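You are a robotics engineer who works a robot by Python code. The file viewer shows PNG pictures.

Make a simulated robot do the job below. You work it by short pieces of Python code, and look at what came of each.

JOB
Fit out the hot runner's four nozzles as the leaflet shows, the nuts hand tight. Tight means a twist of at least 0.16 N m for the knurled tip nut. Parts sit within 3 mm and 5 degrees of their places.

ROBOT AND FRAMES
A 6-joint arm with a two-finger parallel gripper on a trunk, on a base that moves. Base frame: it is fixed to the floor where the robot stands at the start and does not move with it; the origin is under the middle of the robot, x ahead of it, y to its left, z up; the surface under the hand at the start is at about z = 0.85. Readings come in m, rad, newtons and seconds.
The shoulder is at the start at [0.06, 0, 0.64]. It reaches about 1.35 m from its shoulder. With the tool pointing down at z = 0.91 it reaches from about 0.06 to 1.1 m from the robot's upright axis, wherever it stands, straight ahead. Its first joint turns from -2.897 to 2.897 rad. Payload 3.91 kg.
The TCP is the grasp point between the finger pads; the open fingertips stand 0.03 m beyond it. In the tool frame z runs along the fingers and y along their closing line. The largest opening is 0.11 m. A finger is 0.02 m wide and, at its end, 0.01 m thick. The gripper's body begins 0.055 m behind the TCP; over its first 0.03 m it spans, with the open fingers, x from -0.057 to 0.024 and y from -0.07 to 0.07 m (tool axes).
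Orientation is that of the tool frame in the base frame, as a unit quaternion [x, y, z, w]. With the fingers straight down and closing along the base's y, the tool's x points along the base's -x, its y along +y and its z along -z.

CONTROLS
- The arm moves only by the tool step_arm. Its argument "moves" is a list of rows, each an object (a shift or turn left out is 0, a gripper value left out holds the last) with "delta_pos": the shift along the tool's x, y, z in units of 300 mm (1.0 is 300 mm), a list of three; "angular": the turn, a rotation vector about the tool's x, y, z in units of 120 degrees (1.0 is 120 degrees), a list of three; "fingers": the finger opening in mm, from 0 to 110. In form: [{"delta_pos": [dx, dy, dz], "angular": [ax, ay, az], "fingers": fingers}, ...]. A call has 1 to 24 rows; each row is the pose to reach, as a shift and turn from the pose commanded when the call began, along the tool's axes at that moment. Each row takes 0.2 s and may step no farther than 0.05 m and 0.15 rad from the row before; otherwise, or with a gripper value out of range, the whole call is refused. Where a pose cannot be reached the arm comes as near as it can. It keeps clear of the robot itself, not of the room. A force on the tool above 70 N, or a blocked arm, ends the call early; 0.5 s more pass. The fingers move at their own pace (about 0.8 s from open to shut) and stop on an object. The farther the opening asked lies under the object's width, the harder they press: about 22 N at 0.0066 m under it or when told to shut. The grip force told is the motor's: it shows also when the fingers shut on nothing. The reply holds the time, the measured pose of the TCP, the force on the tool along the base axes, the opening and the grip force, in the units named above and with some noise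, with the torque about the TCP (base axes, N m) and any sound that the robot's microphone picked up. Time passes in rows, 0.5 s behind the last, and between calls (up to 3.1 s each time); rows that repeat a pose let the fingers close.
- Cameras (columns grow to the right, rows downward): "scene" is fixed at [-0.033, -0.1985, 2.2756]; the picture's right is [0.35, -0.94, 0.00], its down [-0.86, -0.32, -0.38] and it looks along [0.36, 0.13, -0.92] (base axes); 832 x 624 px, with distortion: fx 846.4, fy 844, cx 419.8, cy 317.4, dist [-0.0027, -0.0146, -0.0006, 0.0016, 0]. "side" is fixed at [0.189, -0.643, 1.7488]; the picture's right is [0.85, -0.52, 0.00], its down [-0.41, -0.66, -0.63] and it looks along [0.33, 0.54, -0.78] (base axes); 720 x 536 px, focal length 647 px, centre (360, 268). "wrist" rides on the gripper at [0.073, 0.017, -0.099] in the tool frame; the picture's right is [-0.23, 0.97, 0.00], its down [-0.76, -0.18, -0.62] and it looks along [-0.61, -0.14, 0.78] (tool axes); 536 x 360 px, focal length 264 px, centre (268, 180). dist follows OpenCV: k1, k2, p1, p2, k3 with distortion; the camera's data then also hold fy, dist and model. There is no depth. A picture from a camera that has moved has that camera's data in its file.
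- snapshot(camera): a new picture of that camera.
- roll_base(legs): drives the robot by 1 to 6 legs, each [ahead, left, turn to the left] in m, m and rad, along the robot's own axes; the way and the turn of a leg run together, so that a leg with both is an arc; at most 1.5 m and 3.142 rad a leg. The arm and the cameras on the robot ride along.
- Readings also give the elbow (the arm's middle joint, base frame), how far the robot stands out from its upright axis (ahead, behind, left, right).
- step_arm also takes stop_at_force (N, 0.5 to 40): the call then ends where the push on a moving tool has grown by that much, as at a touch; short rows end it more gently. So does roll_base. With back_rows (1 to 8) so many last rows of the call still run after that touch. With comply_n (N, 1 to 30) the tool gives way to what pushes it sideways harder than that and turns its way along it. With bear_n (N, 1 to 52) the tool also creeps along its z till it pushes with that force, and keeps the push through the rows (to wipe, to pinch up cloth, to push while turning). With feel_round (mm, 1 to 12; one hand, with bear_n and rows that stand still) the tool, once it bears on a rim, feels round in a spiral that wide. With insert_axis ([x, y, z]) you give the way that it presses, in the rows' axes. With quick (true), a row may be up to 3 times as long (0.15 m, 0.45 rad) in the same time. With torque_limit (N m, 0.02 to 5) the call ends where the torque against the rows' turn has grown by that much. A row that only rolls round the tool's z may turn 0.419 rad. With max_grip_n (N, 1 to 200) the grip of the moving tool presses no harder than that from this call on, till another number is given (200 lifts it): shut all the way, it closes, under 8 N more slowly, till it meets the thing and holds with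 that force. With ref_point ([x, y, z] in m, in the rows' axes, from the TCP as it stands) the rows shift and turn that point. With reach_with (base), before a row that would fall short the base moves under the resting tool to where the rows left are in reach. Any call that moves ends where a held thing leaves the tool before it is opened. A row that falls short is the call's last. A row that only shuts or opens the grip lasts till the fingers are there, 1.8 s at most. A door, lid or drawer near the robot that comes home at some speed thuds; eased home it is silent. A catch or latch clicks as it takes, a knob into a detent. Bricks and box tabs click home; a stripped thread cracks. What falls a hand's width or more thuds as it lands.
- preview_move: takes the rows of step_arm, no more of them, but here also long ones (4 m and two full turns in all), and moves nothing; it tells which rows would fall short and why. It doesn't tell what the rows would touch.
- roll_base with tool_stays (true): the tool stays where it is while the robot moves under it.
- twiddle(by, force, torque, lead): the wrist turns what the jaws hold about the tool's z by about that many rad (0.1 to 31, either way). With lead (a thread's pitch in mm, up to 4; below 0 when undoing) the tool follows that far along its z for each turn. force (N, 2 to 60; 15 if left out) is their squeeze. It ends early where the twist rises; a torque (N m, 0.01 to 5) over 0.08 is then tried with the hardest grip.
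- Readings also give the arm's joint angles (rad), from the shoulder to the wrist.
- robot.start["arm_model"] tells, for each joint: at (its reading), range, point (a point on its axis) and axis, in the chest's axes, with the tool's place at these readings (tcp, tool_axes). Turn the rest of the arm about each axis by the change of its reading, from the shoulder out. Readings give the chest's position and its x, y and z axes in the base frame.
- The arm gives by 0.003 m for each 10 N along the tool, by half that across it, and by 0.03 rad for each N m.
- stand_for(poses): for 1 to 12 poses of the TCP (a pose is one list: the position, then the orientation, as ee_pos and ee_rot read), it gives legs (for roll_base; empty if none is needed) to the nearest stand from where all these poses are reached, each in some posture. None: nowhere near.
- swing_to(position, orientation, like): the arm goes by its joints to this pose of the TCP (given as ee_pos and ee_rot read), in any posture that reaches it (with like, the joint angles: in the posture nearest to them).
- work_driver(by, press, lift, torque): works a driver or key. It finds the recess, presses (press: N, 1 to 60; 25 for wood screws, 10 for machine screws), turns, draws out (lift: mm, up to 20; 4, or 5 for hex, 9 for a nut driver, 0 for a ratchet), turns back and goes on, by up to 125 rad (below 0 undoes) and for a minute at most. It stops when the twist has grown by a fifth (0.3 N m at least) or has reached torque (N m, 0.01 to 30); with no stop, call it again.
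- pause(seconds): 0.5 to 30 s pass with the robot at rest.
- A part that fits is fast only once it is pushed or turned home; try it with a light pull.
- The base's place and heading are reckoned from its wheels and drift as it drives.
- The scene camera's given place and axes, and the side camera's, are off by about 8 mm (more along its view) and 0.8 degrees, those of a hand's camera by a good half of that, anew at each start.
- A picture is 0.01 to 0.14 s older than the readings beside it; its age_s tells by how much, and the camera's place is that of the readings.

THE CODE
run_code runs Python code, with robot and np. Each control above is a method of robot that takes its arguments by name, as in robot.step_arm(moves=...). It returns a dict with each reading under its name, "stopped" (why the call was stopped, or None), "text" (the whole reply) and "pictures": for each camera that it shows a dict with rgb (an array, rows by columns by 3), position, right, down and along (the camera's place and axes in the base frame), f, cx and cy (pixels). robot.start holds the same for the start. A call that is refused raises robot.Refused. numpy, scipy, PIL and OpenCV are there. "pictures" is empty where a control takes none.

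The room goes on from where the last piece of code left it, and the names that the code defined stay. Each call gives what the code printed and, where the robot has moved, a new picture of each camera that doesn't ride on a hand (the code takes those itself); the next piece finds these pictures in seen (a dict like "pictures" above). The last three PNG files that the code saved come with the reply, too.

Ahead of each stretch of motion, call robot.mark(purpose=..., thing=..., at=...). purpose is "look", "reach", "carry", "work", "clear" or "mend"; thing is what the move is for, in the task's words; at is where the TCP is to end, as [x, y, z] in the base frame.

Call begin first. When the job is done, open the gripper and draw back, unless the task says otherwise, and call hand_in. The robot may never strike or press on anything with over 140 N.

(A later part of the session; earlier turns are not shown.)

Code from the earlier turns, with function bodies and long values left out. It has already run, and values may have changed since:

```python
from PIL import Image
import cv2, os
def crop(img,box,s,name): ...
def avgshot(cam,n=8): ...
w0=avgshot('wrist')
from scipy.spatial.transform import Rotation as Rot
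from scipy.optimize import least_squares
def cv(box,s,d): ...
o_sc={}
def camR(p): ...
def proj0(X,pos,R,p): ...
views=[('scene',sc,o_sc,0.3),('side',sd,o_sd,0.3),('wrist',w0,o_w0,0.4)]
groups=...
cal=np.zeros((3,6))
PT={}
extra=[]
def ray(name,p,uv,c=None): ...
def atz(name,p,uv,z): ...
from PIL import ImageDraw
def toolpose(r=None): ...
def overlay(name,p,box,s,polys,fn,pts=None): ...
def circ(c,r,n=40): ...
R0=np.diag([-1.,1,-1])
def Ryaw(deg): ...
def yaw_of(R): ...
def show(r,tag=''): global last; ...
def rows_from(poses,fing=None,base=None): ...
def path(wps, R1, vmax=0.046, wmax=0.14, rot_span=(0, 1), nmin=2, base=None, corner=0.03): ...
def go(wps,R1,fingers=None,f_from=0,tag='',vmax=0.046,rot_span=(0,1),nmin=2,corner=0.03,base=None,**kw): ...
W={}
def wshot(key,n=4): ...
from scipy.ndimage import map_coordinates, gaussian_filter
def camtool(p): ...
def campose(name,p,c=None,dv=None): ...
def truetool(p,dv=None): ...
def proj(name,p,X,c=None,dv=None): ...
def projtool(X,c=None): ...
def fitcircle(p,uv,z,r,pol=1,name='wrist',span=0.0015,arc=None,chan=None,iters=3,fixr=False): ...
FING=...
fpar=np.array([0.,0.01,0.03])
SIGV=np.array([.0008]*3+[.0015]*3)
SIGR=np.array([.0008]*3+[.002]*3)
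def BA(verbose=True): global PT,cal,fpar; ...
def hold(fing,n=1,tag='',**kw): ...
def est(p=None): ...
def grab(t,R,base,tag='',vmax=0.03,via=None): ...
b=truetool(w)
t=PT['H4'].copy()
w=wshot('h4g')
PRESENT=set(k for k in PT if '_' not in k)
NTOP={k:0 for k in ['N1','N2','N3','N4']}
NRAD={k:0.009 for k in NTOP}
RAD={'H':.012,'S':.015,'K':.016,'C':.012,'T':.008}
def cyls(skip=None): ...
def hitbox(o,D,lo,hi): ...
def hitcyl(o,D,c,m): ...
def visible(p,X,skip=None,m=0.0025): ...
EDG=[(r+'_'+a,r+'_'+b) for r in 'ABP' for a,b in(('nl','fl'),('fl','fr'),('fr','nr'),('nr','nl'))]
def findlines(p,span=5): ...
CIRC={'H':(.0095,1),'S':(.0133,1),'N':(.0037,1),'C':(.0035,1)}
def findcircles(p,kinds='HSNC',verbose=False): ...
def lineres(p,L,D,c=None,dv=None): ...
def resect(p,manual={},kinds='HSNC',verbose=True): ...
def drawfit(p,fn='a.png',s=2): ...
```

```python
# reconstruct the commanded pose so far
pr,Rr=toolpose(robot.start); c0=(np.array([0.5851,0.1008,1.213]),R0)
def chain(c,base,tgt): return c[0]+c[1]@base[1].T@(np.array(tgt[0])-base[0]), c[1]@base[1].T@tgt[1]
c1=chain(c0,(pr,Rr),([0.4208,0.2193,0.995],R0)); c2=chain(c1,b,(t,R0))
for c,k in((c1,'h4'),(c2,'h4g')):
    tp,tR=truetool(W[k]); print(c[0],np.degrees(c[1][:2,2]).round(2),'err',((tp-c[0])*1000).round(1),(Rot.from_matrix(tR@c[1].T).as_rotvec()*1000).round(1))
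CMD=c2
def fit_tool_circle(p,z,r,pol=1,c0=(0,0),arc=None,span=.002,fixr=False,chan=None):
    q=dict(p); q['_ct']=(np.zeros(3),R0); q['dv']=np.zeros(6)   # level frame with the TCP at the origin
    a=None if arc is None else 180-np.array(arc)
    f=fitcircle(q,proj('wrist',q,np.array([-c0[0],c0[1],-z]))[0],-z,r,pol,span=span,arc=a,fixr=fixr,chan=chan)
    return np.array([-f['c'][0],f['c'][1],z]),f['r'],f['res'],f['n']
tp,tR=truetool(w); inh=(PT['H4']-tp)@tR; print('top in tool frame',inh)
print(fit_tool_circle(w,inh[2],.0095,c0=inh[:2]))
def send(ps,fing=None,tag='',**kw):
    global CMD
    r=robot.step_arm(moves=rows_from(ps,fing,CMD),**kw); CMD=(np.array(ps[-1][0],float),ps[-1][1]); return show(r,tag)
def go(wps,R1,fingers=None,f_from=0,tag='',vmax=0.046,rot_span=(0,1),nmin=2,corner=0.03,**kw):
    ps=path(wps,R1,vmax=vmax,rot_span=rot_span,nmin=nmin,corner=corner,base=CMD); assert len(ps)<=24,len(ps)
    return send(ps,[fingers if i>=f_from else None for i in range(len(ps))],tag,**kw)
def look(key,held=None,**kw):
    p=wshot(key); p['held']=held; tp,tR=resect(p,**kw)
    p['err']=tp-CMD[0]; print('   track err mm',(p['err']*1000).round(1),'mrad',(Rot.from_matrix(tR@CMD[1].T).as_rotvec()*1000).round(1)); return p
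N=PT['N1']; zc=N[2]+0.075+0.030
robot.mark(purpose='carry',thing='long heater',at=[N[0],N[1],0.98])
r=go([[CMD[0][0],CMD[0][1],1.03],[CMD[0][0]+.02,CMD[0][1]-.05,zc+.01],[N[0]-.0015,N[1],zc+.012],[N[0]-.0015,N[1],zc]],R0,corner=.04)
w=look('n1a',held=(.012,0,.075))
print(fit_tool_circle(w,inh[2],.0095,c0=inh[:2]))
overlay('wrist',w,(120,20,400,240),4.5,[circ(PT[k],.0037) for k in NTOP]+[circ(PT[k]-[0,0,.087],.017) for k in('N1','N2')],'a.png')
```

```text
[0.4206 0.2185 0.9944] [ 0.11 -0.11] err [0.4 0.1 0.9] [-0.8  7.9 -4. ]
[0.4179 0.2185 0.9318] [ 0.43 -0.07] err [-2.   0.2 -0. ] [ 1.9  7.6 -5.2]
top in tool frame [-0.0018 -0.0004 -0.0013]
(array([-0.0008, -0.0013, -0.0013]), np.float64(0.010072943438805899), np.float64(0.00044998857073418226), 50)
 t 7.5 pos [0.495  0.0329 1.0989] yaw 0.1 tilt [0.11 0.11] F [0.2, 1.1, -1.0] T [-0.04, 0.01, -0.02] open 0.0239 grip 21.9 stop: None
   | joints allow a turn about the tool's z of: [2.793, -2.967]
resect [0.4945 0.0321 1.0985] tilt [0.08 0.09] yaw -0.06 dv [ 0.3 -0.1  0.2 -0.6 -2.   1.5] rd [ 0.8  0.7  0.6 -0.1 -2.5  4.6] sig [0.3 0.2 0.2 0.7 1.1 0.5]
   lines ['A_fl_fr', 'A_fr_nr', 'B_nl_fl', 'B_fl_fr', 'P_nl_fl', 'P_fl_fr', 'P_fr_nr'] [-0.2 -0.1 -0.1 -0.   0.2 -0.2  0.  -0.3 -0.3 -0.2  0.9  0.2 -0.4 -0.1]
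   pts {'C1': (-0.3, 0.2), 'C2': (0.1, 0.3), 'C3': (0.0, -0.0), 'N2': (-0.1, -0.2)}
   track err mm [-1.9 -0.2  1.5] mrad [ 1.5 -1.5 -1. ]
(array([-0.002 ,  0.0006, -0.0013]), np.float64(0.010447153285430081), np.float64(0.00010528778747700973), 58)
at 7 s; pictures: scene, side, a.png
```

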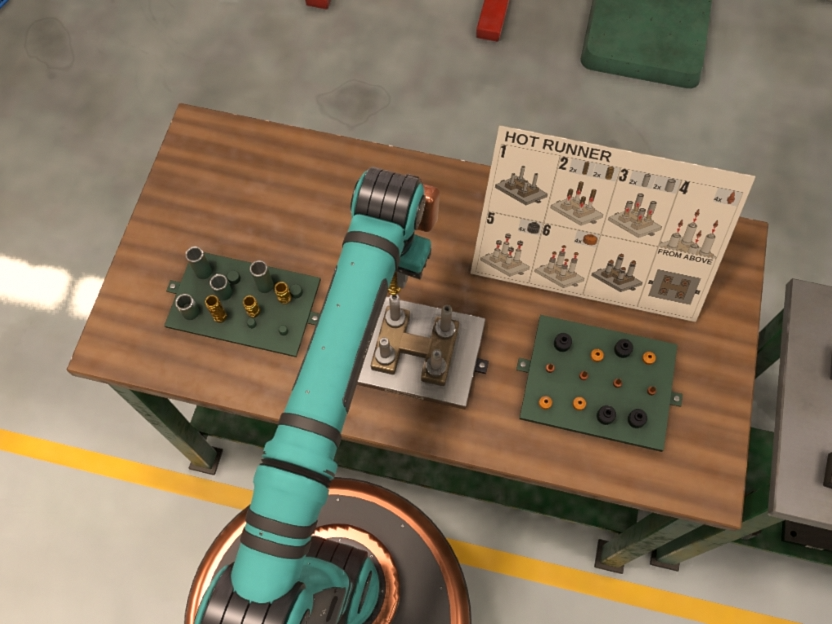

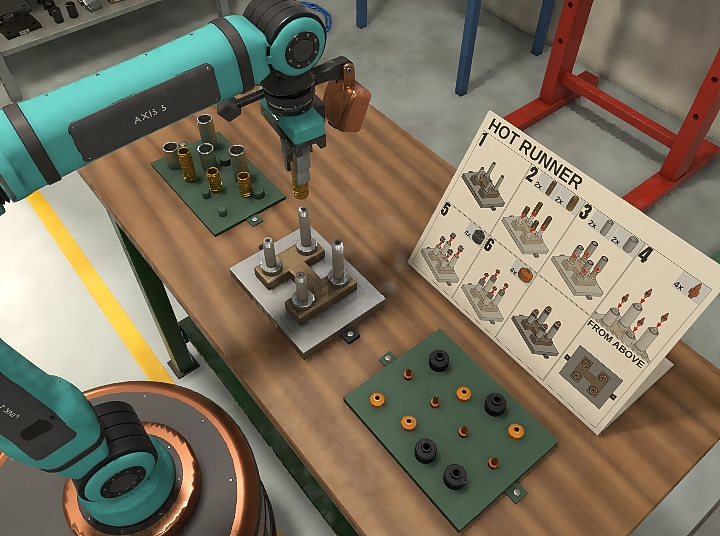

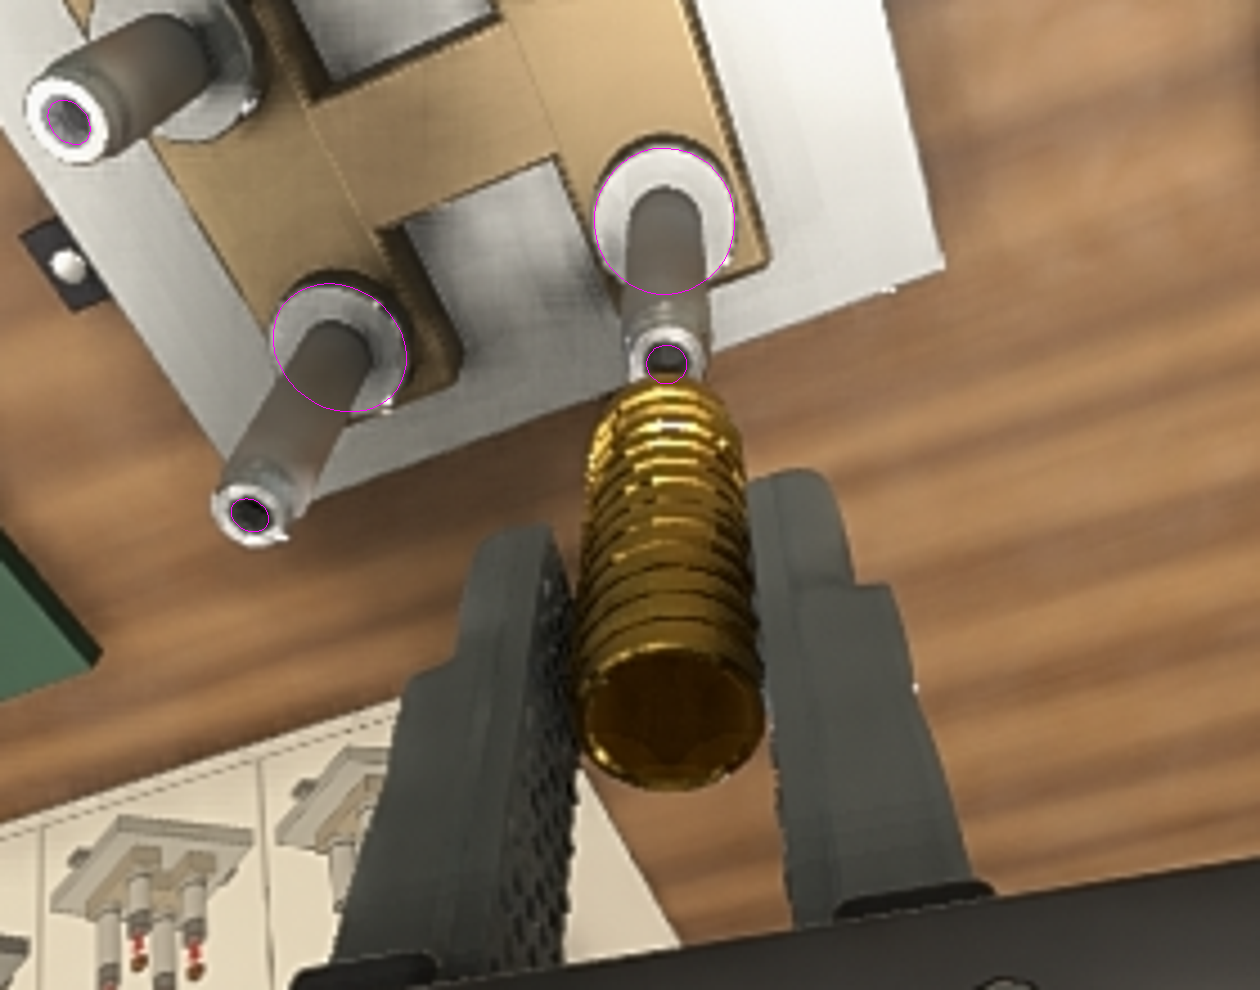

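```python
import time
def BA(verbose=True):
    global cal,PT,fpar
    names=sorted(set(k for v in views for k in v[2])); x0=[]
    for k in names:
        if k in PT: x0.append(PT[k])
        else:
            v=[v for v in views if k in v[2]][0]; x0.append(atz(v[0],v[1],v[2][k],0.87))
    x0=np.array(x0); idx={k:i for i,k in enumerate(names)}; nP=len(names)
    wv=[v[1] for v in views if v[0]=='wrist']; wi={id(p):i for i,p in enumerate(wv)}
    vv=[(n,p,[idx[k] for k in o],np.array(list(o.values())),s) for n,p,o,s in views]
    rd=np.array([np.r_[p['tool'][0]-camtool(p)[0],Rot.from_matrix(p['tool'][1]@camtool(p)[1].T).as_rotvec()] for p in wv])
    sig=np.array([[.006,.006,.012,.01,.01,.01],[.006,.006,.012,.01,.01,.01],[.003,.003,.008,.006,.006,.006]])
    FS=np.array([f[:3] for f in FING]); FU=np.array([f[3] for f in FING])
    def vres(j,c,X,DV,D):
        n,p,ii,uv,s=vv[j]; dv=DV[wi[id(p)]] if n=='wrist' else None; r=[]
        if len(ii): r.append(((proj(n,p,X[ii],c,dv)-uv)/s).ravel())
        if n=='wrist': r+=[lineres(p,p.get('L'),D,c,dv)/.3,dv/SIGV,(dv-rd[wi[id(p)]])/SIGR]
        return np.concatenate(r)
    def f(x,split=False):
        c=x[:18].reshape(3,6); fp=x[18:21]; X=x[21:21+3*nP].reshape(-1,3); DV=x[21+3*nP:].reshape(-1,6); r=[(c/sig).ravel()]
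        D={k:X[i] for k,i in idx.items()}
        for g in groups:
            ii=[idx[k] for k in g if k in idx]
            if len(ii)>1: z=X[ii,2]; r.append((z-z.mean())/0.0001)
        r.append(((X-x0)/0.3).ravel()); r.append((fp-[0,.01,.03])/[.001,.001,.0007])
        r.append(((projtool(np.c_[FS[:,1]*fp[1],FS[:,0]*(FS[:,2]/2+fp[0]),np.full(len(FS),fp[2])],c)-FU)/0.4).ravel())
        for e in extra: r.append(np.ravel(e(D,c)))
        r=[np.concatenate(r)]+[vres(j,c,X,DV,D) for j in range(len(vv))]
        return r if split else np.concatenate(r)
    x=np.r_[cal.ravel(),fpar,x0.ravel(),np.ravel([p.get('dv',np.zeros(6)) for p in wv])]; nG=21+3*nP
    for it in range(4):
        rs=f(x,True); r0=np.concatenate(rs); off=np.r_[0,np.cumsum([len(a) for a in rs])]; J=np.zeros((len(r0),len(x)))
        for i in range(nG): y=x.copy(); y[i]+=1e-6; J[:,i]=(f(y)-r0)/1e-6
        for i in range(6):
            y=x.copy(); y[nG+i::6]+=1e-6; d=(f(y)-r0)/1e-6
            for j,v in enumerate(vv):
                if v[0]=='wrist': J[off[j+1]:off[j+2],nG+6*wi[id(v[1])]+i]=d[off[j+1]:off[j+2]]
        dx=np.zeros(len(x))
        for k in range(8):
            wt=1/np.sqrt(1+((r0+J@dx)/2)**2); H=J.T@(J*wt[:,None]); dx=-np.linalg.solve(H,J.T@(wt*r0))
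        x=x+dx
        if abs(dx[21:nG]).max()<1e-4 and it>0: break
    cal=x[:18].reshape(3,6); fpar=x[18:21]; PT={k:x[21+3*i:24+3*i] for k,i in idx.items()}
    for p,d in zip(wv,x[nG:].reshape(-1,6)): p['dv']=d
    sg=np.sqrt(np.diag(np.linalg.inv(H)))
    if verbose:
        print('wrist cal',cal[2],'sig',sg[12:18],'fpar',fpar,'rms per view',[float(np.sqrt((a**2).mean()).round(1)) for a in f(x,True)])
        print({k:tuple(float(v) for v in (PT[k]*1000).round(1)) for k in sorted(PRESENT) if verbose==2 or k[0] in 'N'})
def rects(D,c):
    r=[]
    for a in 'ABP':
        nl,fl,fr,nr=[D[a+'_'+k][:2] for k in('nl','fl','fr','nr')]
        r+=list((nl+fr-fl-nr)/.0002)+[(np.linalg.norm(fr-nl)-np.linalg.norm(fl-nr))/.0002]
    n1,n2,n3,n4=[D['N%d'%i][:2] for i in(1,2,3,4)]
    return r+list((n1+n4-n2-n3)/.0001)+[(np.linalg.norm(n1-n4)-np.linalg.norm(n2-n3))/.0001]
extra[:]=[rects]
del o_sc['L_tr']; PT.pop('L_tr')
def addview(p): views.append(('wrist',p,p['o'],0.3))
addview(W['h4g']); w['o']['N4']=(120+68/4.5,20+121/4.5); w['o']['P_fl']=(120+945/4.5,20+268/4.5); addview(w)
t0=time.time(); BA(2); print(time.time()-t0)
tp,tR=truetool(W['h4g']); inh=(PT['H4']-tp)@tR; print('top in tool frame',inh)
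tp,tR=truetool(w); print(tp)
def toolcirc(tp,tR,c,r): return tp+circ(c,r)@tR.T
pol=[toolcirc(tp,tR,inh,.0095),toolcirc(tp,tR,inh,.0115),toolcirc(tp,tR,inh+[0,0,.075],.0115)]
overlay('wrist',w,(230,80,310,205),8,pol,'a.png')
s1=avgshot('side',4)
overlay('side',s1,(270,150,335,255),10,pol+[circ(PT['N1'],.0075),circ(PT['N1']-[0,0,.087],.017)],'b.png')
```

```text
wrist cal [ 0.0006 -0.002  -0.0112 -0.0029 -0.0017  0.0063] sig [0.0003 0.0005 0.001  0.0016 0.0019 0.0014] fpar [0.001  0.0098 0.03  ] rms per view [0.2, 0.7, 0.4, 0.9, 0.6, 0.6, 0.5]
{'C1': (569.0, -322.9, 875.6), 'C2': (596.5, -410.2, 875.6), 'C3': (453.2, -263.3, 875.6), 'C4': (472.0, -318.7, 875.6), 'H1': (403.3, 337.0, 932.7), 'H2': (434.3, 285.2, 906.8), 'H3': (478.9, 243.7, 906.8), 'K1': (569.6, -258.2, 887.8), 'K2': (596.6, -362.6, 887.8), 'K3': (467.4, -367.2, 887.8), 'K4': (480.1, -418.9, 887.8), 'N1': (498.2, 32.4, 991.8), 'N2': (509.2, -56.7, 991.8), 'N3': (426.9, 23.7, 967.0), 'N4': (437.8, -65.4, 967.0), 'S1': (475.3, 407.1, 931.4), 'S2': (392.7, 392.3, 906.9), 'S3': (449.1, 352.6, 906.9), 'S4': (490.0, 288.4, 931.4), 'T1': (517.7, -251.9, 866.1), 'T2': (524.7, -311.8, 866.1), 'T3': (532.4, -371.0, 866.1), 'T4': (539.7, -430.7, 866.1)}
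0.9708209037780762
top in tool frame [-0.0019 -0.0001 -0.0011]
[0.4946 0.0322 1.0985]
at 7 s; pictures: a.png, b.png
```

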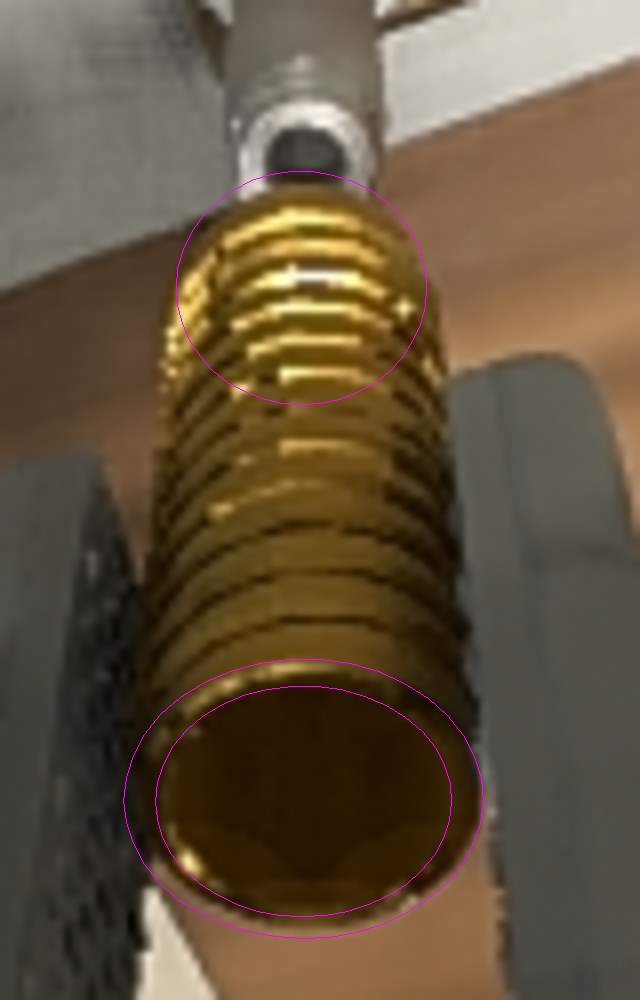

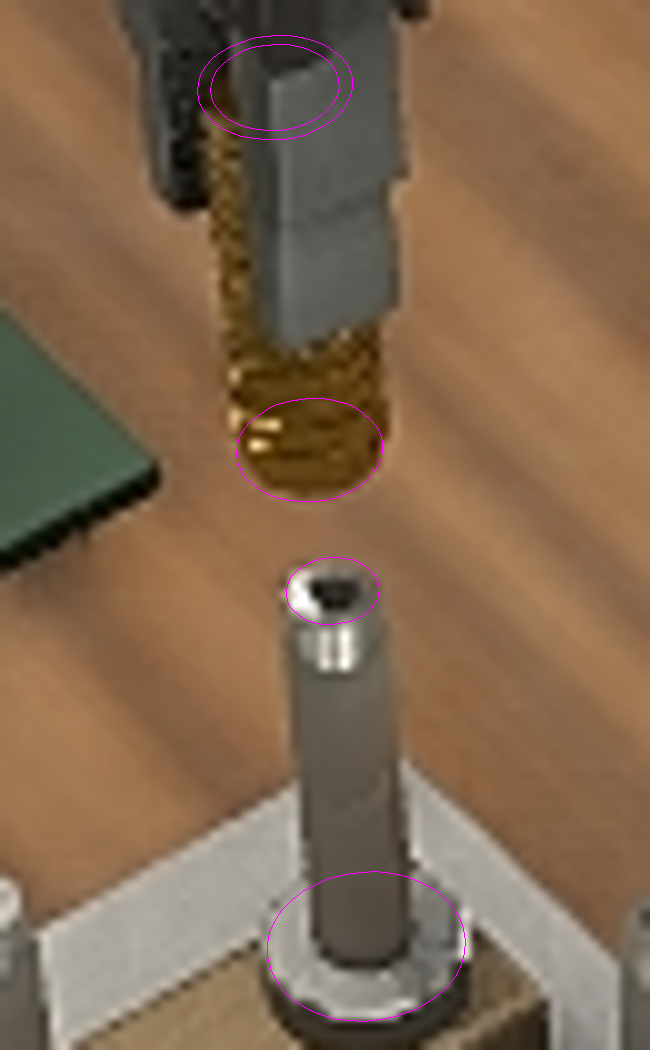

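```python
def resync(p=None):
    global CMD
    p=p or robot.snapshot(camera='wrist')['pictures']['wrist']
    a,Ra=toolpose(); b,Rb=camtool(p); CMD=((a+b)/2-TERR,CMD[1])
TERR=np.zeros(3)
def lower(p,xy,zend,force=6,tag='',first=0.012,step=0.02,R=None,**kw):
    # xy, zend: true TCP place wanted; corrected by the tracking error seen in view p
    global TERR
    TERR=truetool(p)[0]-CMD[0]; t=np.r_[xy,zend]-TERR; z0=CMD[0][2]-first
    n=max(1,int(np.ceil((z0-t[2])/step))); R=CMD[1] if R is None else R
    ps=[(np.r_[t[:2],z],R) for z in np.linspace(z0,t[2],n+1)]
    r=send(ps,None,tag,stop_at_force=force,**kw)
    if r['stopped']: resync()
    return r
N=PT['N1']
r=lower(w,[N[0]-.0023,N[1]-.0001],0.976,force=6)
w=look('n1b',held=(.012,0,.075))
crop(w['rgb'],(150,40,390,240),4,'a.png')
```

```text
t 13.1 pos [0.4962 0.0319 0.9822] yaw 0.0 tilt [0.11 0.  ] F [2.5, -2.9, 0.3] T [-0.03, 0.02, -0.04] open 0.0239 grip 22.6 stop: stopped in row 7: the force on the tool changed by as much as was asked; the commanded pose now lies on the row's line, as far along as the tool got
   | joints allow a turn about the tool's z of: [2.793, -2.967]
   | stopped in row 7: the force on the tool changed by as much as was asked; the commanded pose now lies on the row's line, as far along as the tool got
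resect [0.4954 0.0325 0.9813] tilt [-0.01  0.08] yaw -0.00 dv [ 0.7  0.3  0.5 -0.   0.2 -0.3] rd [ 1.5 -0.3  1.3 -1.4 -1.9 -0.3] sig [0.2 0.1 0.1 0.6 1.1 0.6]
   lines ['A_fl_fr', 'A_fr_nr', 'B_nl_fl', 'B_fl_fr', 'P_nl_fl', 'P_fl_fr', 'P_fr_nr'] [-0.  -0.1  0.1  0.1  0.  -0.3  0.  -0.   0.1  0.2 -0.4 -0.  -0.1 -0.2]
   pts {'N1': (-0.1, 1.3)}
   track err mm [-1.7  0.3  1.2] mrad [ 1.4  0.1 -0. ]
at 13 s; pictures: scene, side, a.png
```

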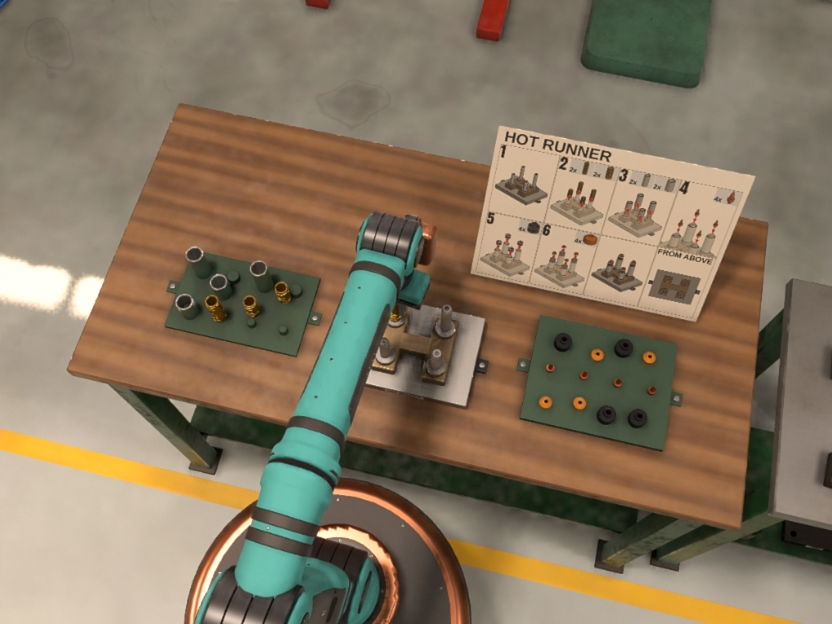

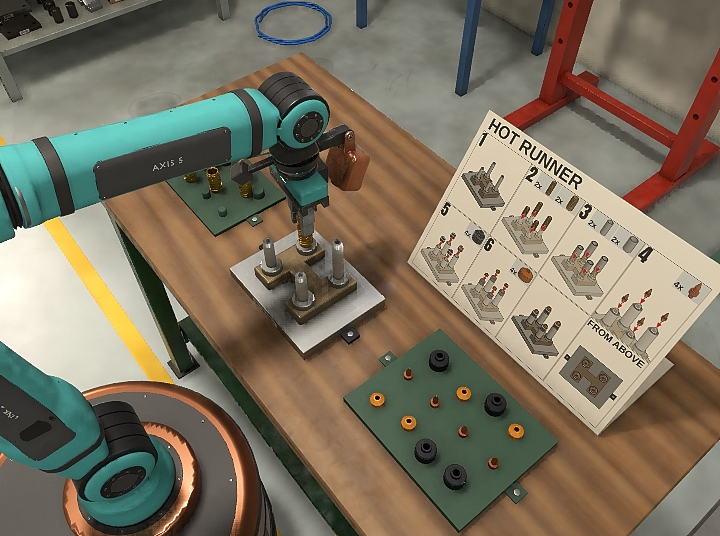

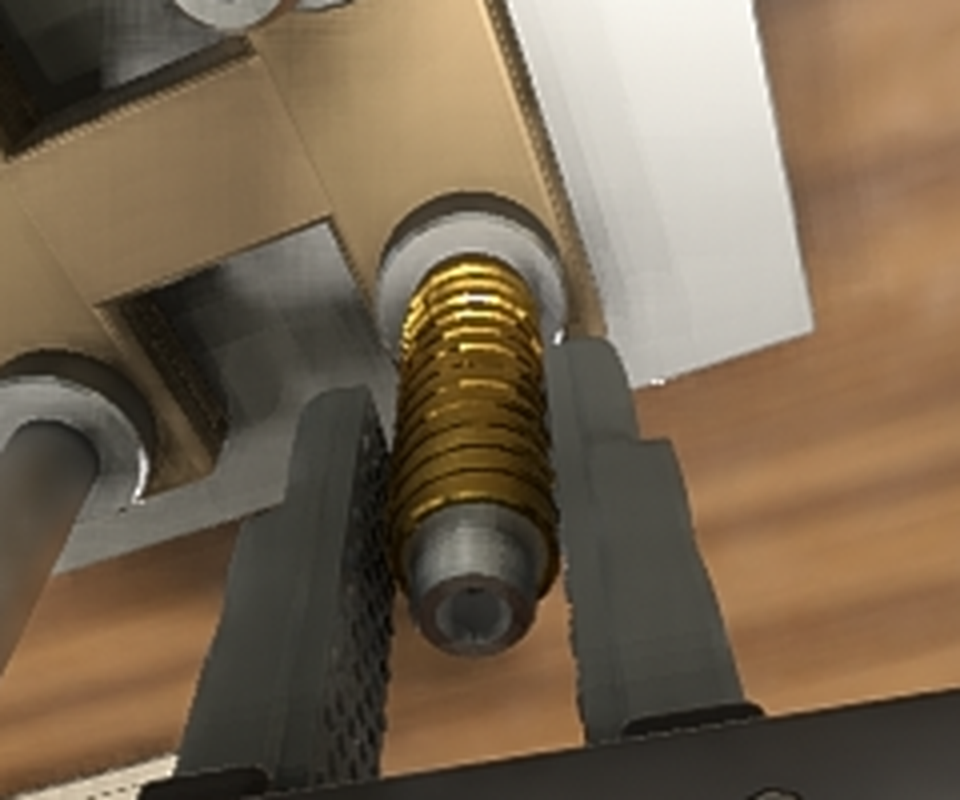

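```python
TERR=np.array([-.0019,.0001,.0010]); tp,_=truetool(w); CMD=(tp-TERR,R0)
def release(opening,zup,thing,dxy=(0,0)):
    end=np.r_[CMD[0][:2]+dxy,zup]
    robot.mark(purpose='clear',thing=thing,at=[float(v) for v in end])
    ps=[CMD]+path([np.r_[CMD[0][:2],zup-.005],end] if np.any(dxy) else [end],CMD[1],base=CMD,vmax=.035)
    return send(ps,[opening]*len(ps),'release')
def fetch(k,t,yaw,opening,thing,zsafe,close=0,**kw):
    t=np.array(t); robot.mark(purpose='reach',thing=thing,at=[float(v) for v in t]); c=t-TERR
    ps=path([np.r_[c[:2],zsafe],c],Ryaw(yaw),base=CMD,rot_span=(0,.72),corner=.035)
    ps+= [ps[-1]]; fg=[opening]*len(ps); fg[-1]=close
    assert len(ps)<=24,len(ps)
    return send(ps,fg,'fetch',**kw)
r=release(42,1.04,'long heater')
w=look('n1c'); 
f=fitcircle(w,proj('wrist',w,PT['N1']-[0,0,.087])[0],PT['N1'][2]-.087,.017,-1,arc=np.arange(90,270,6)); print(f['c'],f['r'],f['res'])
overlay('wrist',w,(220,30,320,190),6,[circ(PT['N1']-[0,0,.012],.0115),circ(PT['N1']-[0,0,.087],.0115),circ(PT['N1']-[0,0,.087],.017)],'a.png')
r=fetch('H1',PT['H1'],0,42,'long heater',1.03)
PRESENT.discard('H1'); w=look('h1g',held=(.012,0,.075)); tp,tR=truetool(w); inh=(PT['H1']-tp)@tR; print('in hand',inh)
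overlay('wrist',w,(230,80,310,205),7,[toolcirc(tp,tR,inh,.0095),toolcirc(tp,tR,inh,.0115),toolcirc(tp,tR,inh+[0,0,.075],.0115)],'b.png')
```

```text
release t 14.6 pos [0.4965 0.0327 1.0421] yaw 0.0 tilt [0.11 0.  ] F [0.5, -0.4, 0.3] T [-0.02, 0.02, 0.01] open 0.0425 grip 0.0 stop: None
   | joints allow a turn about the tool's z of: [2.793, -2.967]
resect [0.4951 0.0316 1.0412] tilt [-0.01  0.01] yaw -0.05 dv [-1.2 -0.2 -0.9 -0.5  0.   0.5] rd [ 0.2  0.9  0.  -0.7 -2.1  1.3] sig [0.2 0.2 0.2 0.6 1.  0.5]
   lines ['A_fl_fr', 'A_fr_nr', 'B_nl_fl', 'B_fl_fr', 'P_nl_fl', 'P_fl_fr', 'P_fr_nr'] [-0.2  0.   0.1 -0.   0.2 -0.1  0.1 -0.1  0.1 -0.1 -0.3  0.1 -0.1 -0.1]
   pts {'C1': (-0.1, 0.2), 'N1': (-0.1, 0.2)}
   track err mm [-2.3 -0.8  1.2] mrad [ 0.2  0.2 -0.8]
[0.4989 0.0321 0.9048] 0.017202633809112 0.00015336027584580622
fetch t 17.6 pos [0.4062 0.3357 0.9345] yaw -0.1 tilt [-0.   -0.11] F [-0.1, -0.3, 0.9] T [0.01, 0.03, -0.01] open 0.0242 grip 22.2 stop: None
   | joints allow a turn about the tool's z of: [2.094, -3.665]
resect [0.4053 0.336  0.9325] tilt [-0.05 -0.1 ] yaw -0.04 dv [ 0.5 -0.5  0.3 -0.4 -0.8 -0.3] rd [ 1.5 -0.8  2.3 -0.7 -1.7 -1.5] sig [0.1 0.1 0.2 0.9 1.1 0.8]
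   lines ['A_nl_fl', 'A_fr_nr', 'A_nr_nl', 'P_nl_fl', 'P_fl_fr'] [-0.3  0.2 -0.  -0.1 -0.3  0.1 -0.  -0.3 -0.2 -0.1]
   pts {'S2': (0.2, -0.1)}
   track err mm [ 0.1 -0.9  0.8] mrad [-1.7  0.9 -0.8]
in hand [ 0.002   0.001  -0.0002]
at 18 s; pictures: scene, side, a.png, b.png
```

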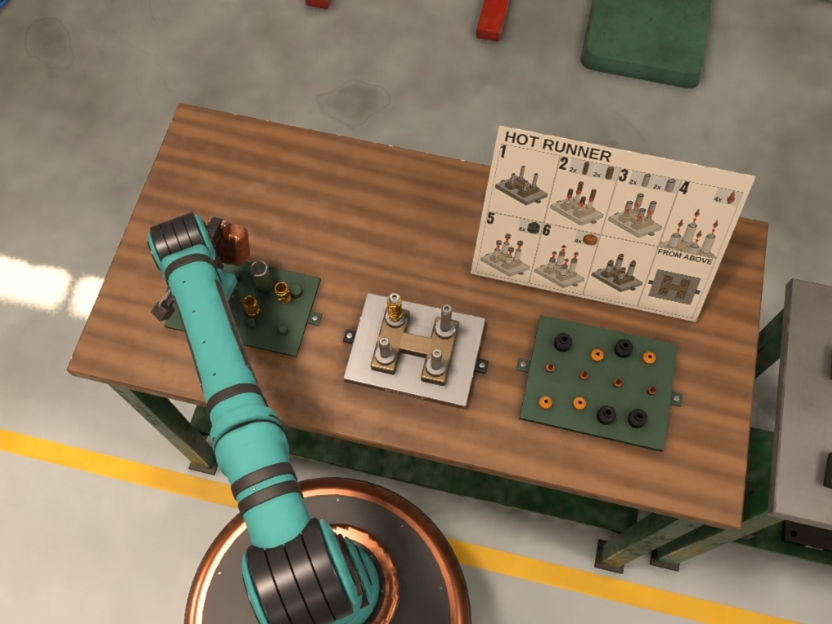

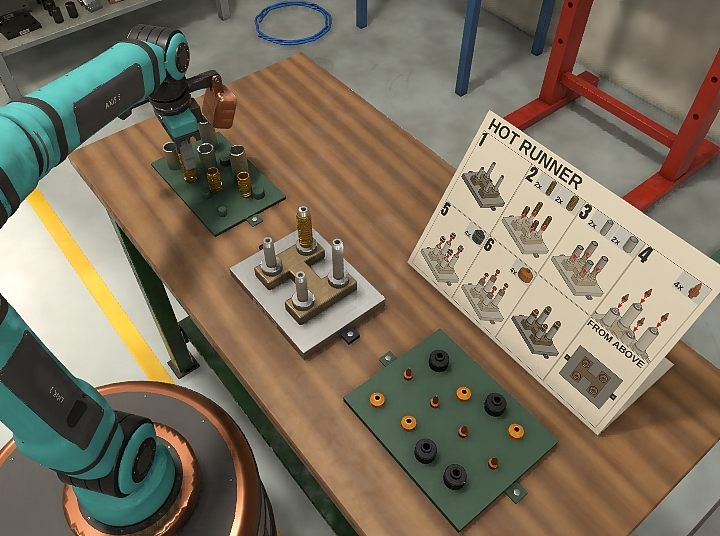

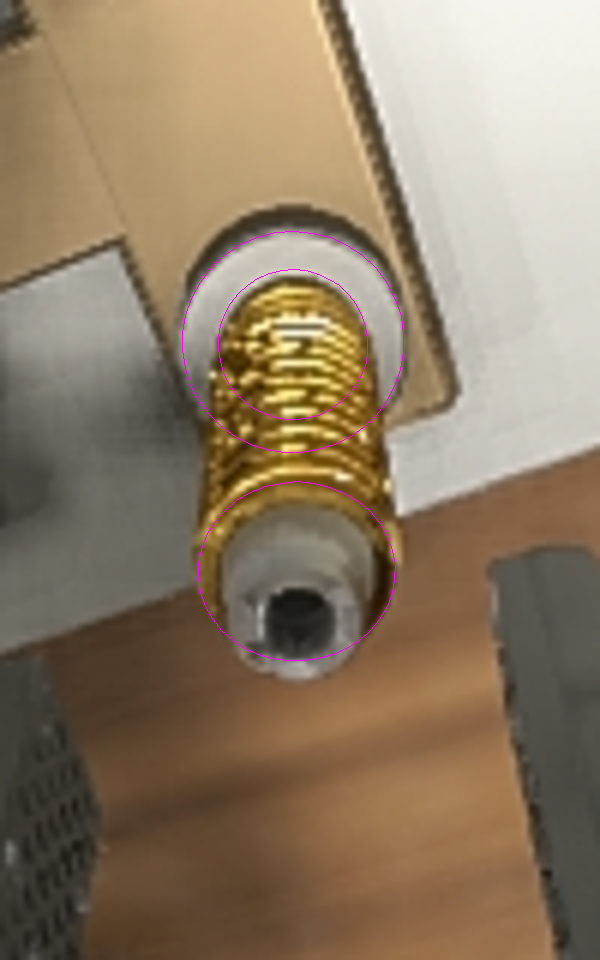

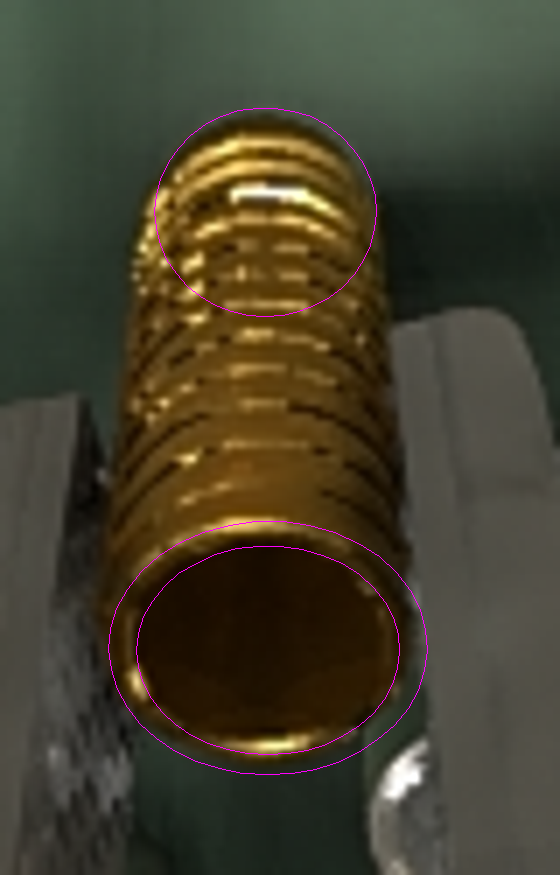

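```python
addview(W['n1c']); addview(W['h1g'])
def carry(Nk,inh_b,yaw,gap,zsafe,thing,zseat,ztop=None,lift_dz=None,**kw):
    # inh_b: lower end of the part in the tool frame
    R=Ryaw(yaw); N=PT[Nk]; off=R@np.array(inh_b); ztop=N[2] if ztop is None else ztop
    t=np.r_[N[:2]-off[:2],ztop+gap+inh_b[2]]; robot.mark(purpose='carry',thing=thing,at=[float(t[0]),float(t[1]),float(zseat+inh_b[2])])
    c=t-TERR; zs=max(zsafe+inh_b[2],c[2]+.012)
    z1=zs if lift_dz is None else CMD[0][2]+lift_dz
    wps=[np.r_[CMD[0][:2],z1]]
    if lift_dz is not None: wps.append(np.r_[CMD[0][:2]+(c[:2]-CMD[0][:2])*.35,zs])
    r=go(wps+[np.r_[c[:2],zs],c],R,corner=.035,rot_span=(.15,.9),tag='carry',**kw); return t
TERR=np.array([-.0015,0,.001])
inb=np.array([.0018,.0004,.075]); ZF=PT['N1'][2]-.087
t=carry('N2',inb,0,.012,1.02,'long heater',ZF,lift_dz=.11)
w=look('n2a',held=(.012,0,.075)); tp,tR=truetool(w)
overlay('wrist',w,(230,70,310,205),7,[toolcirc(tp,tR,inb-[0,0,.075],.0095),toolcirc(tp,tR,inb,.0108),circ(PT['N2'],.0075),circ(np.r_[PT['N2'][:2],ZF],.017)],'a.png')
print('miss mm',((tp+tR@inb-PT['N2'])*1000).round(1))
```

```text
carry t 21.0 pos [ 0.5102 -0.0567  1.0798] yaw -0.1 tilt [0. 0.] F [-0.9, -0.3, -1.4] T [0.05, 0.01, 0.0] open 0.0242 grip 21.9 stop: None
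   | joints allow a turn about the tool's z of: [3.142, -2.793]
resect [ 0.5093 -0.0566  1.079 ] tilt [-0.12  0.04] yaw -0.06 dv [-0.4  0.2 -0.4  1.1  0.2  0.7] rd [ 0.5  0.2  0.4  0.4 -1.9 -0.2] sig [0.3 0.2 0.2 0.8 1.1 0.6]
   lines ['B_nl_fl', 'B_fl_fr', 'B_fr_nr', 'B_nr_nl', 'P_nl_fl', 'P_fl_fr', 'P_fr_nr'] [-0.  -0.2  0.  -0.1 -0.2 -0.3 -0.3 -0.1  0.  -0.  -0.2 -0.  -0.3 -0.1]
   pts {'C1': (0.0, 0.2), 'C2': (-0.2, 0.1), 'C3': (-0.2, -0.1), 'C4': (-0.2, -0.1)}
   track err mm [-3.2  0.4  1.1] mrad [ 0.7  2.1 -1.1]
miss mm [-1.8  0.5 12.1]
at 21 s; pictures: scene, side, a.png
```

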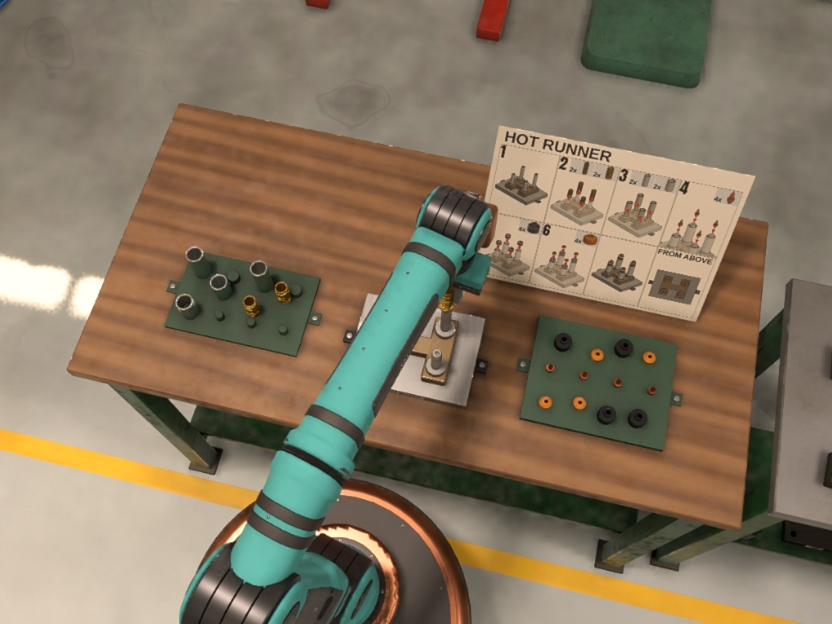

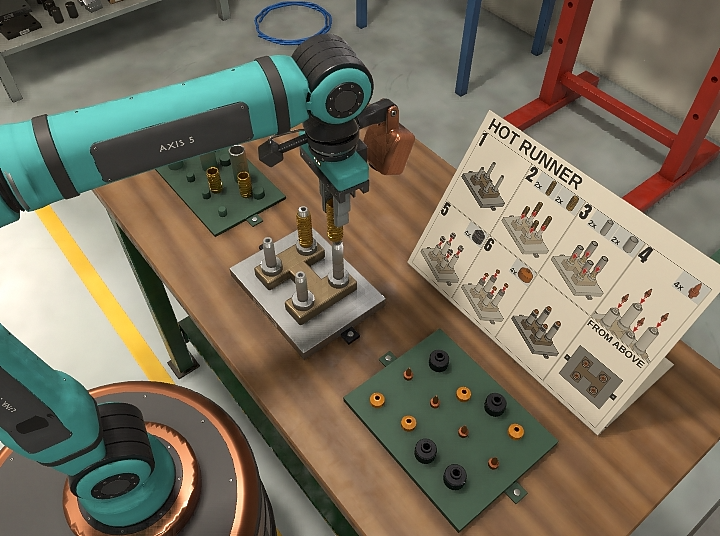

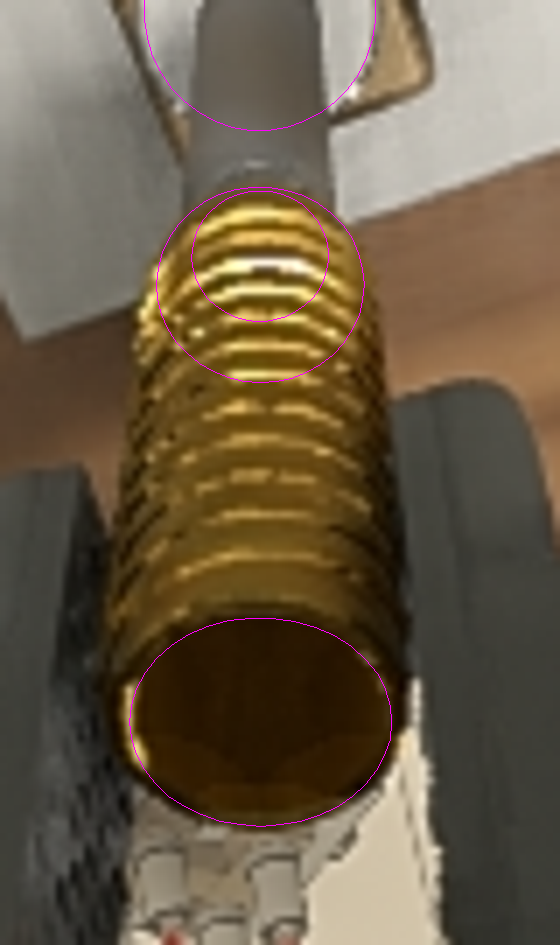

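```python
def place(p,Nk,inb,zseat,force=10,first=.007,**kw):
    tp,tR=truetool(p); off=tR@inb
    return lower(p,PT[Nk][:2]-off[:2],zseat+inb[2],force=force,first=first,tag='place',**kw)
addview(w)
r=place(w,'N2',inb,ZF)
w=look('n2b',held=(.012,0,.075)); tp,tR=truetool(w); print('miss mm',((tp+tR@inb-np.r_[PT['N2'][:2],ZF])*1000).round(1))
crop(w['rgb'],(150,40,390,240),3,'a.png')
```

```text
place t 25.4 pos [ 0.513  -0.0562  0.9836] yaw -0.1 tilt [-0.   -0.11] F [-2.6, -2.7, 9.2] T [-0.08, 0.03, -0.02] open 0.0242 grip 21.8 stop: None
   | joints allow a turn about the tool's z of: [3.142, -2.793]
resect [ 0.5115 -0.0571  0.9825] tilt [-0.13 -0.06] yaw -0.08 dv [-1.9 -0.5  0.5 -0.1 -1.3  1.2] rd [-0.4  0.4  1.5 -1.1 -3.6  0.5] sig [0.2 0.2 0.1 0.8 1.1 0.7]
   lines ['B_nl_fl', 'B_fl_fr', 'P_nl_fl', 'P_fl_fr', 'P_fr_nr'] [ 0.3 -0.1  0.1  0.2 -0.   0.  -0.5 -0.1 -0.4 -0.1]
   pts {'C1': (-0.3, 0.2), 'N2': (-0.9, 0.3)}
   track err mm [-2.7  0.4  3.8] mrad [-1.   2.3 -1.3]
miss mm [ 0.4 -0.1  2.7]
at 25 s; pictures: scene, side, a.png
```

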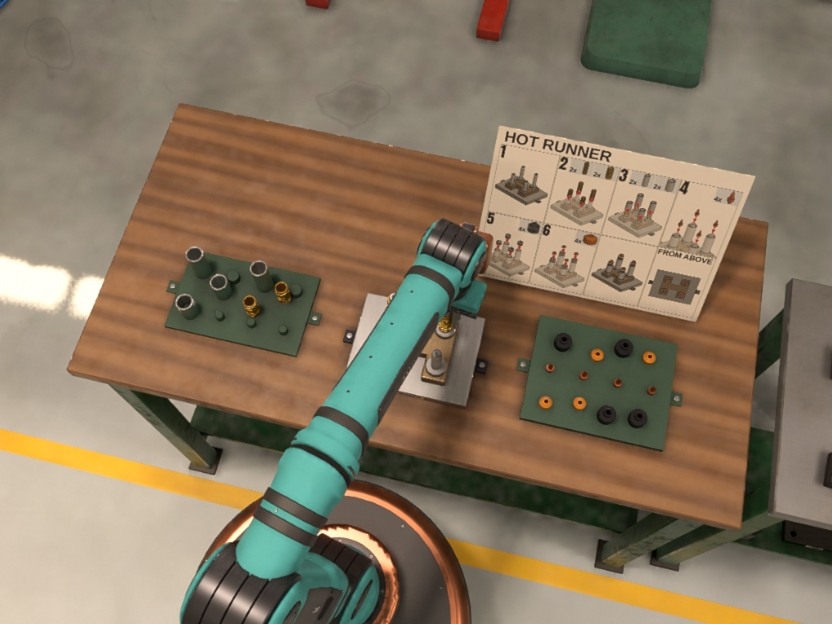

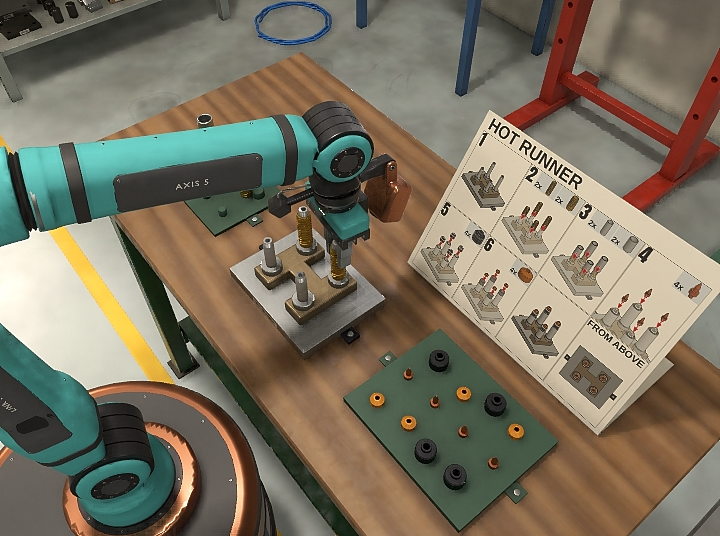

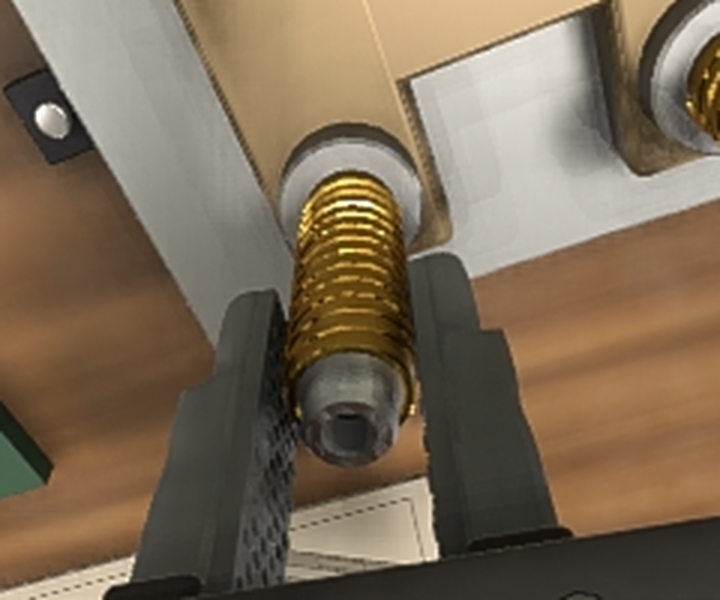

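```python
ZF=0.9073; addview(w)
r=release(42,1.04,'long heater')
TERR=np.array([-.0005,-.0005,.0008])
r=fetch('H2',PT['H2'],0,42,'short heater',1.03)
PRESENT.discard('H2'); w=look('h2g',held=(.012,0,.05)); tp,tR=truetool(w); inh=(PT['H2']-tp)@tR; print('in hand',inh); addview(w)
ZA=PT['A_nl'][2]; inb=np.array([inh[0],.0007,tp[2]-ZA])
TERR=np.array([-.0018,0,.001])
t=carry('N3',inb,0,.012,1.005,'short heater',ZF,lift_dz=.11)
w=look('n3a',held=(.012,0,.05)); tp,tR=truetool(w)
overlay('wrist',w,(230,70,310,205),6,[toolcirc(tp,tR,inb-[0,0,.05],.0095),toolcirc(tp,tR,inb,.0108),circ(PT['N3'],.0075),circ(np.r_[PT['N3'][:2],ZF],.016)],'a.png')
print('miss mm',((tp+tR@inb-PT['N3'])*1000).round(1))
```

```text
release t 27.7 pos [ 0.5134 -0.0573  1.0422] yaw -0.1 tilt [0. 0.] F [0.2, 0.1, 0.4] T [-0.02, -0.01, -0.01] open 0.0423 grip 0.1 stop: None
   | joints allow a turn about the tool's z of: [3.142, -2.793]
fetch t 31.1 pos [0.4337 0.2871 0.9074] yaw -0.1 tilt [-0.11 -0.11] F [-0.4, -0.3, -0.6] T [-0.03, -0.01, 0.02] open 0.0238 grip 21.6 stop: None
   | joints allow a turn about the tool's z of: [2.269, -3.665]
resect [0.4331 0.2871 0.9069] tilt [-0.15 -0.2 ] yaw -0.14 dv [ 0.4 -0.1 -0.6  0.5 -0.7  0.7] rd [ 1.1 -0.1 -0.   2.  -1.2  1.2] sig [0.2 0.1 0.1 0.8 1.1 1.1]
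   lines ['A_nl_fl', 'A_fl_fr', 'A_fr_nr', 'P_nl_fl'] [-0.2  0.1 -0.   0.1  0.   0.2  0.2 -0. ]
   pts {'S3': (0.2, -0.1)}
   track err mm [-1.8  1.4  0.9] mrad [-3.5  2.6 -2.5]
in hand [-0.0013 -0.0019  0.0001]
carry t 33.9 pos [0.4277 0.023  1.0288] yaw -0.0 tilt [-0.11 -0.11] F [-0.6, -0.1, -0.9] T [0.01, 0.0, -0.03] open 0.0238 grip 21.6 stop: None
   | joints allow a turn about the tool's z of: [2.793, -2.967]
resect [0.4267 0.023  1.0277] tilt [-0.23 -0.06] yaw -0.02 dv [-1.4 -0.5  0.1 -1.   0.5  1. ] rd [-0.3 -0.6  1.3 -1.9 -1.5  1.4] sig [0.2 0.2 0.2 0.6 1.  0.5]
   lines ['A_fl_fr', 'A_fr_nr', 'B_nl_fl', 'B_fl_fr', 'B_fr_nr', 'P_nl_fl', 'P_fr_nr', 'P_nr_nl'] [-0.1 -0.1 -0.2  0.1  0.1 -0.1  0.   0.  -0.1 -0.3  0.  -0.1 -0.  -0.1 -0.3  0.1]
   pts {'C1': (-0.1, 0.2), 'C3': (-0.3, -0.0), 'C4': (-0.3, 0.1)}
   track err mm [-0.7  0.1  0.4] mrad [-1.1  4.  -0.4]
miss mm [ 0.9  0.  11.4]
at 34 s; pictures: scene, side, a.png
```

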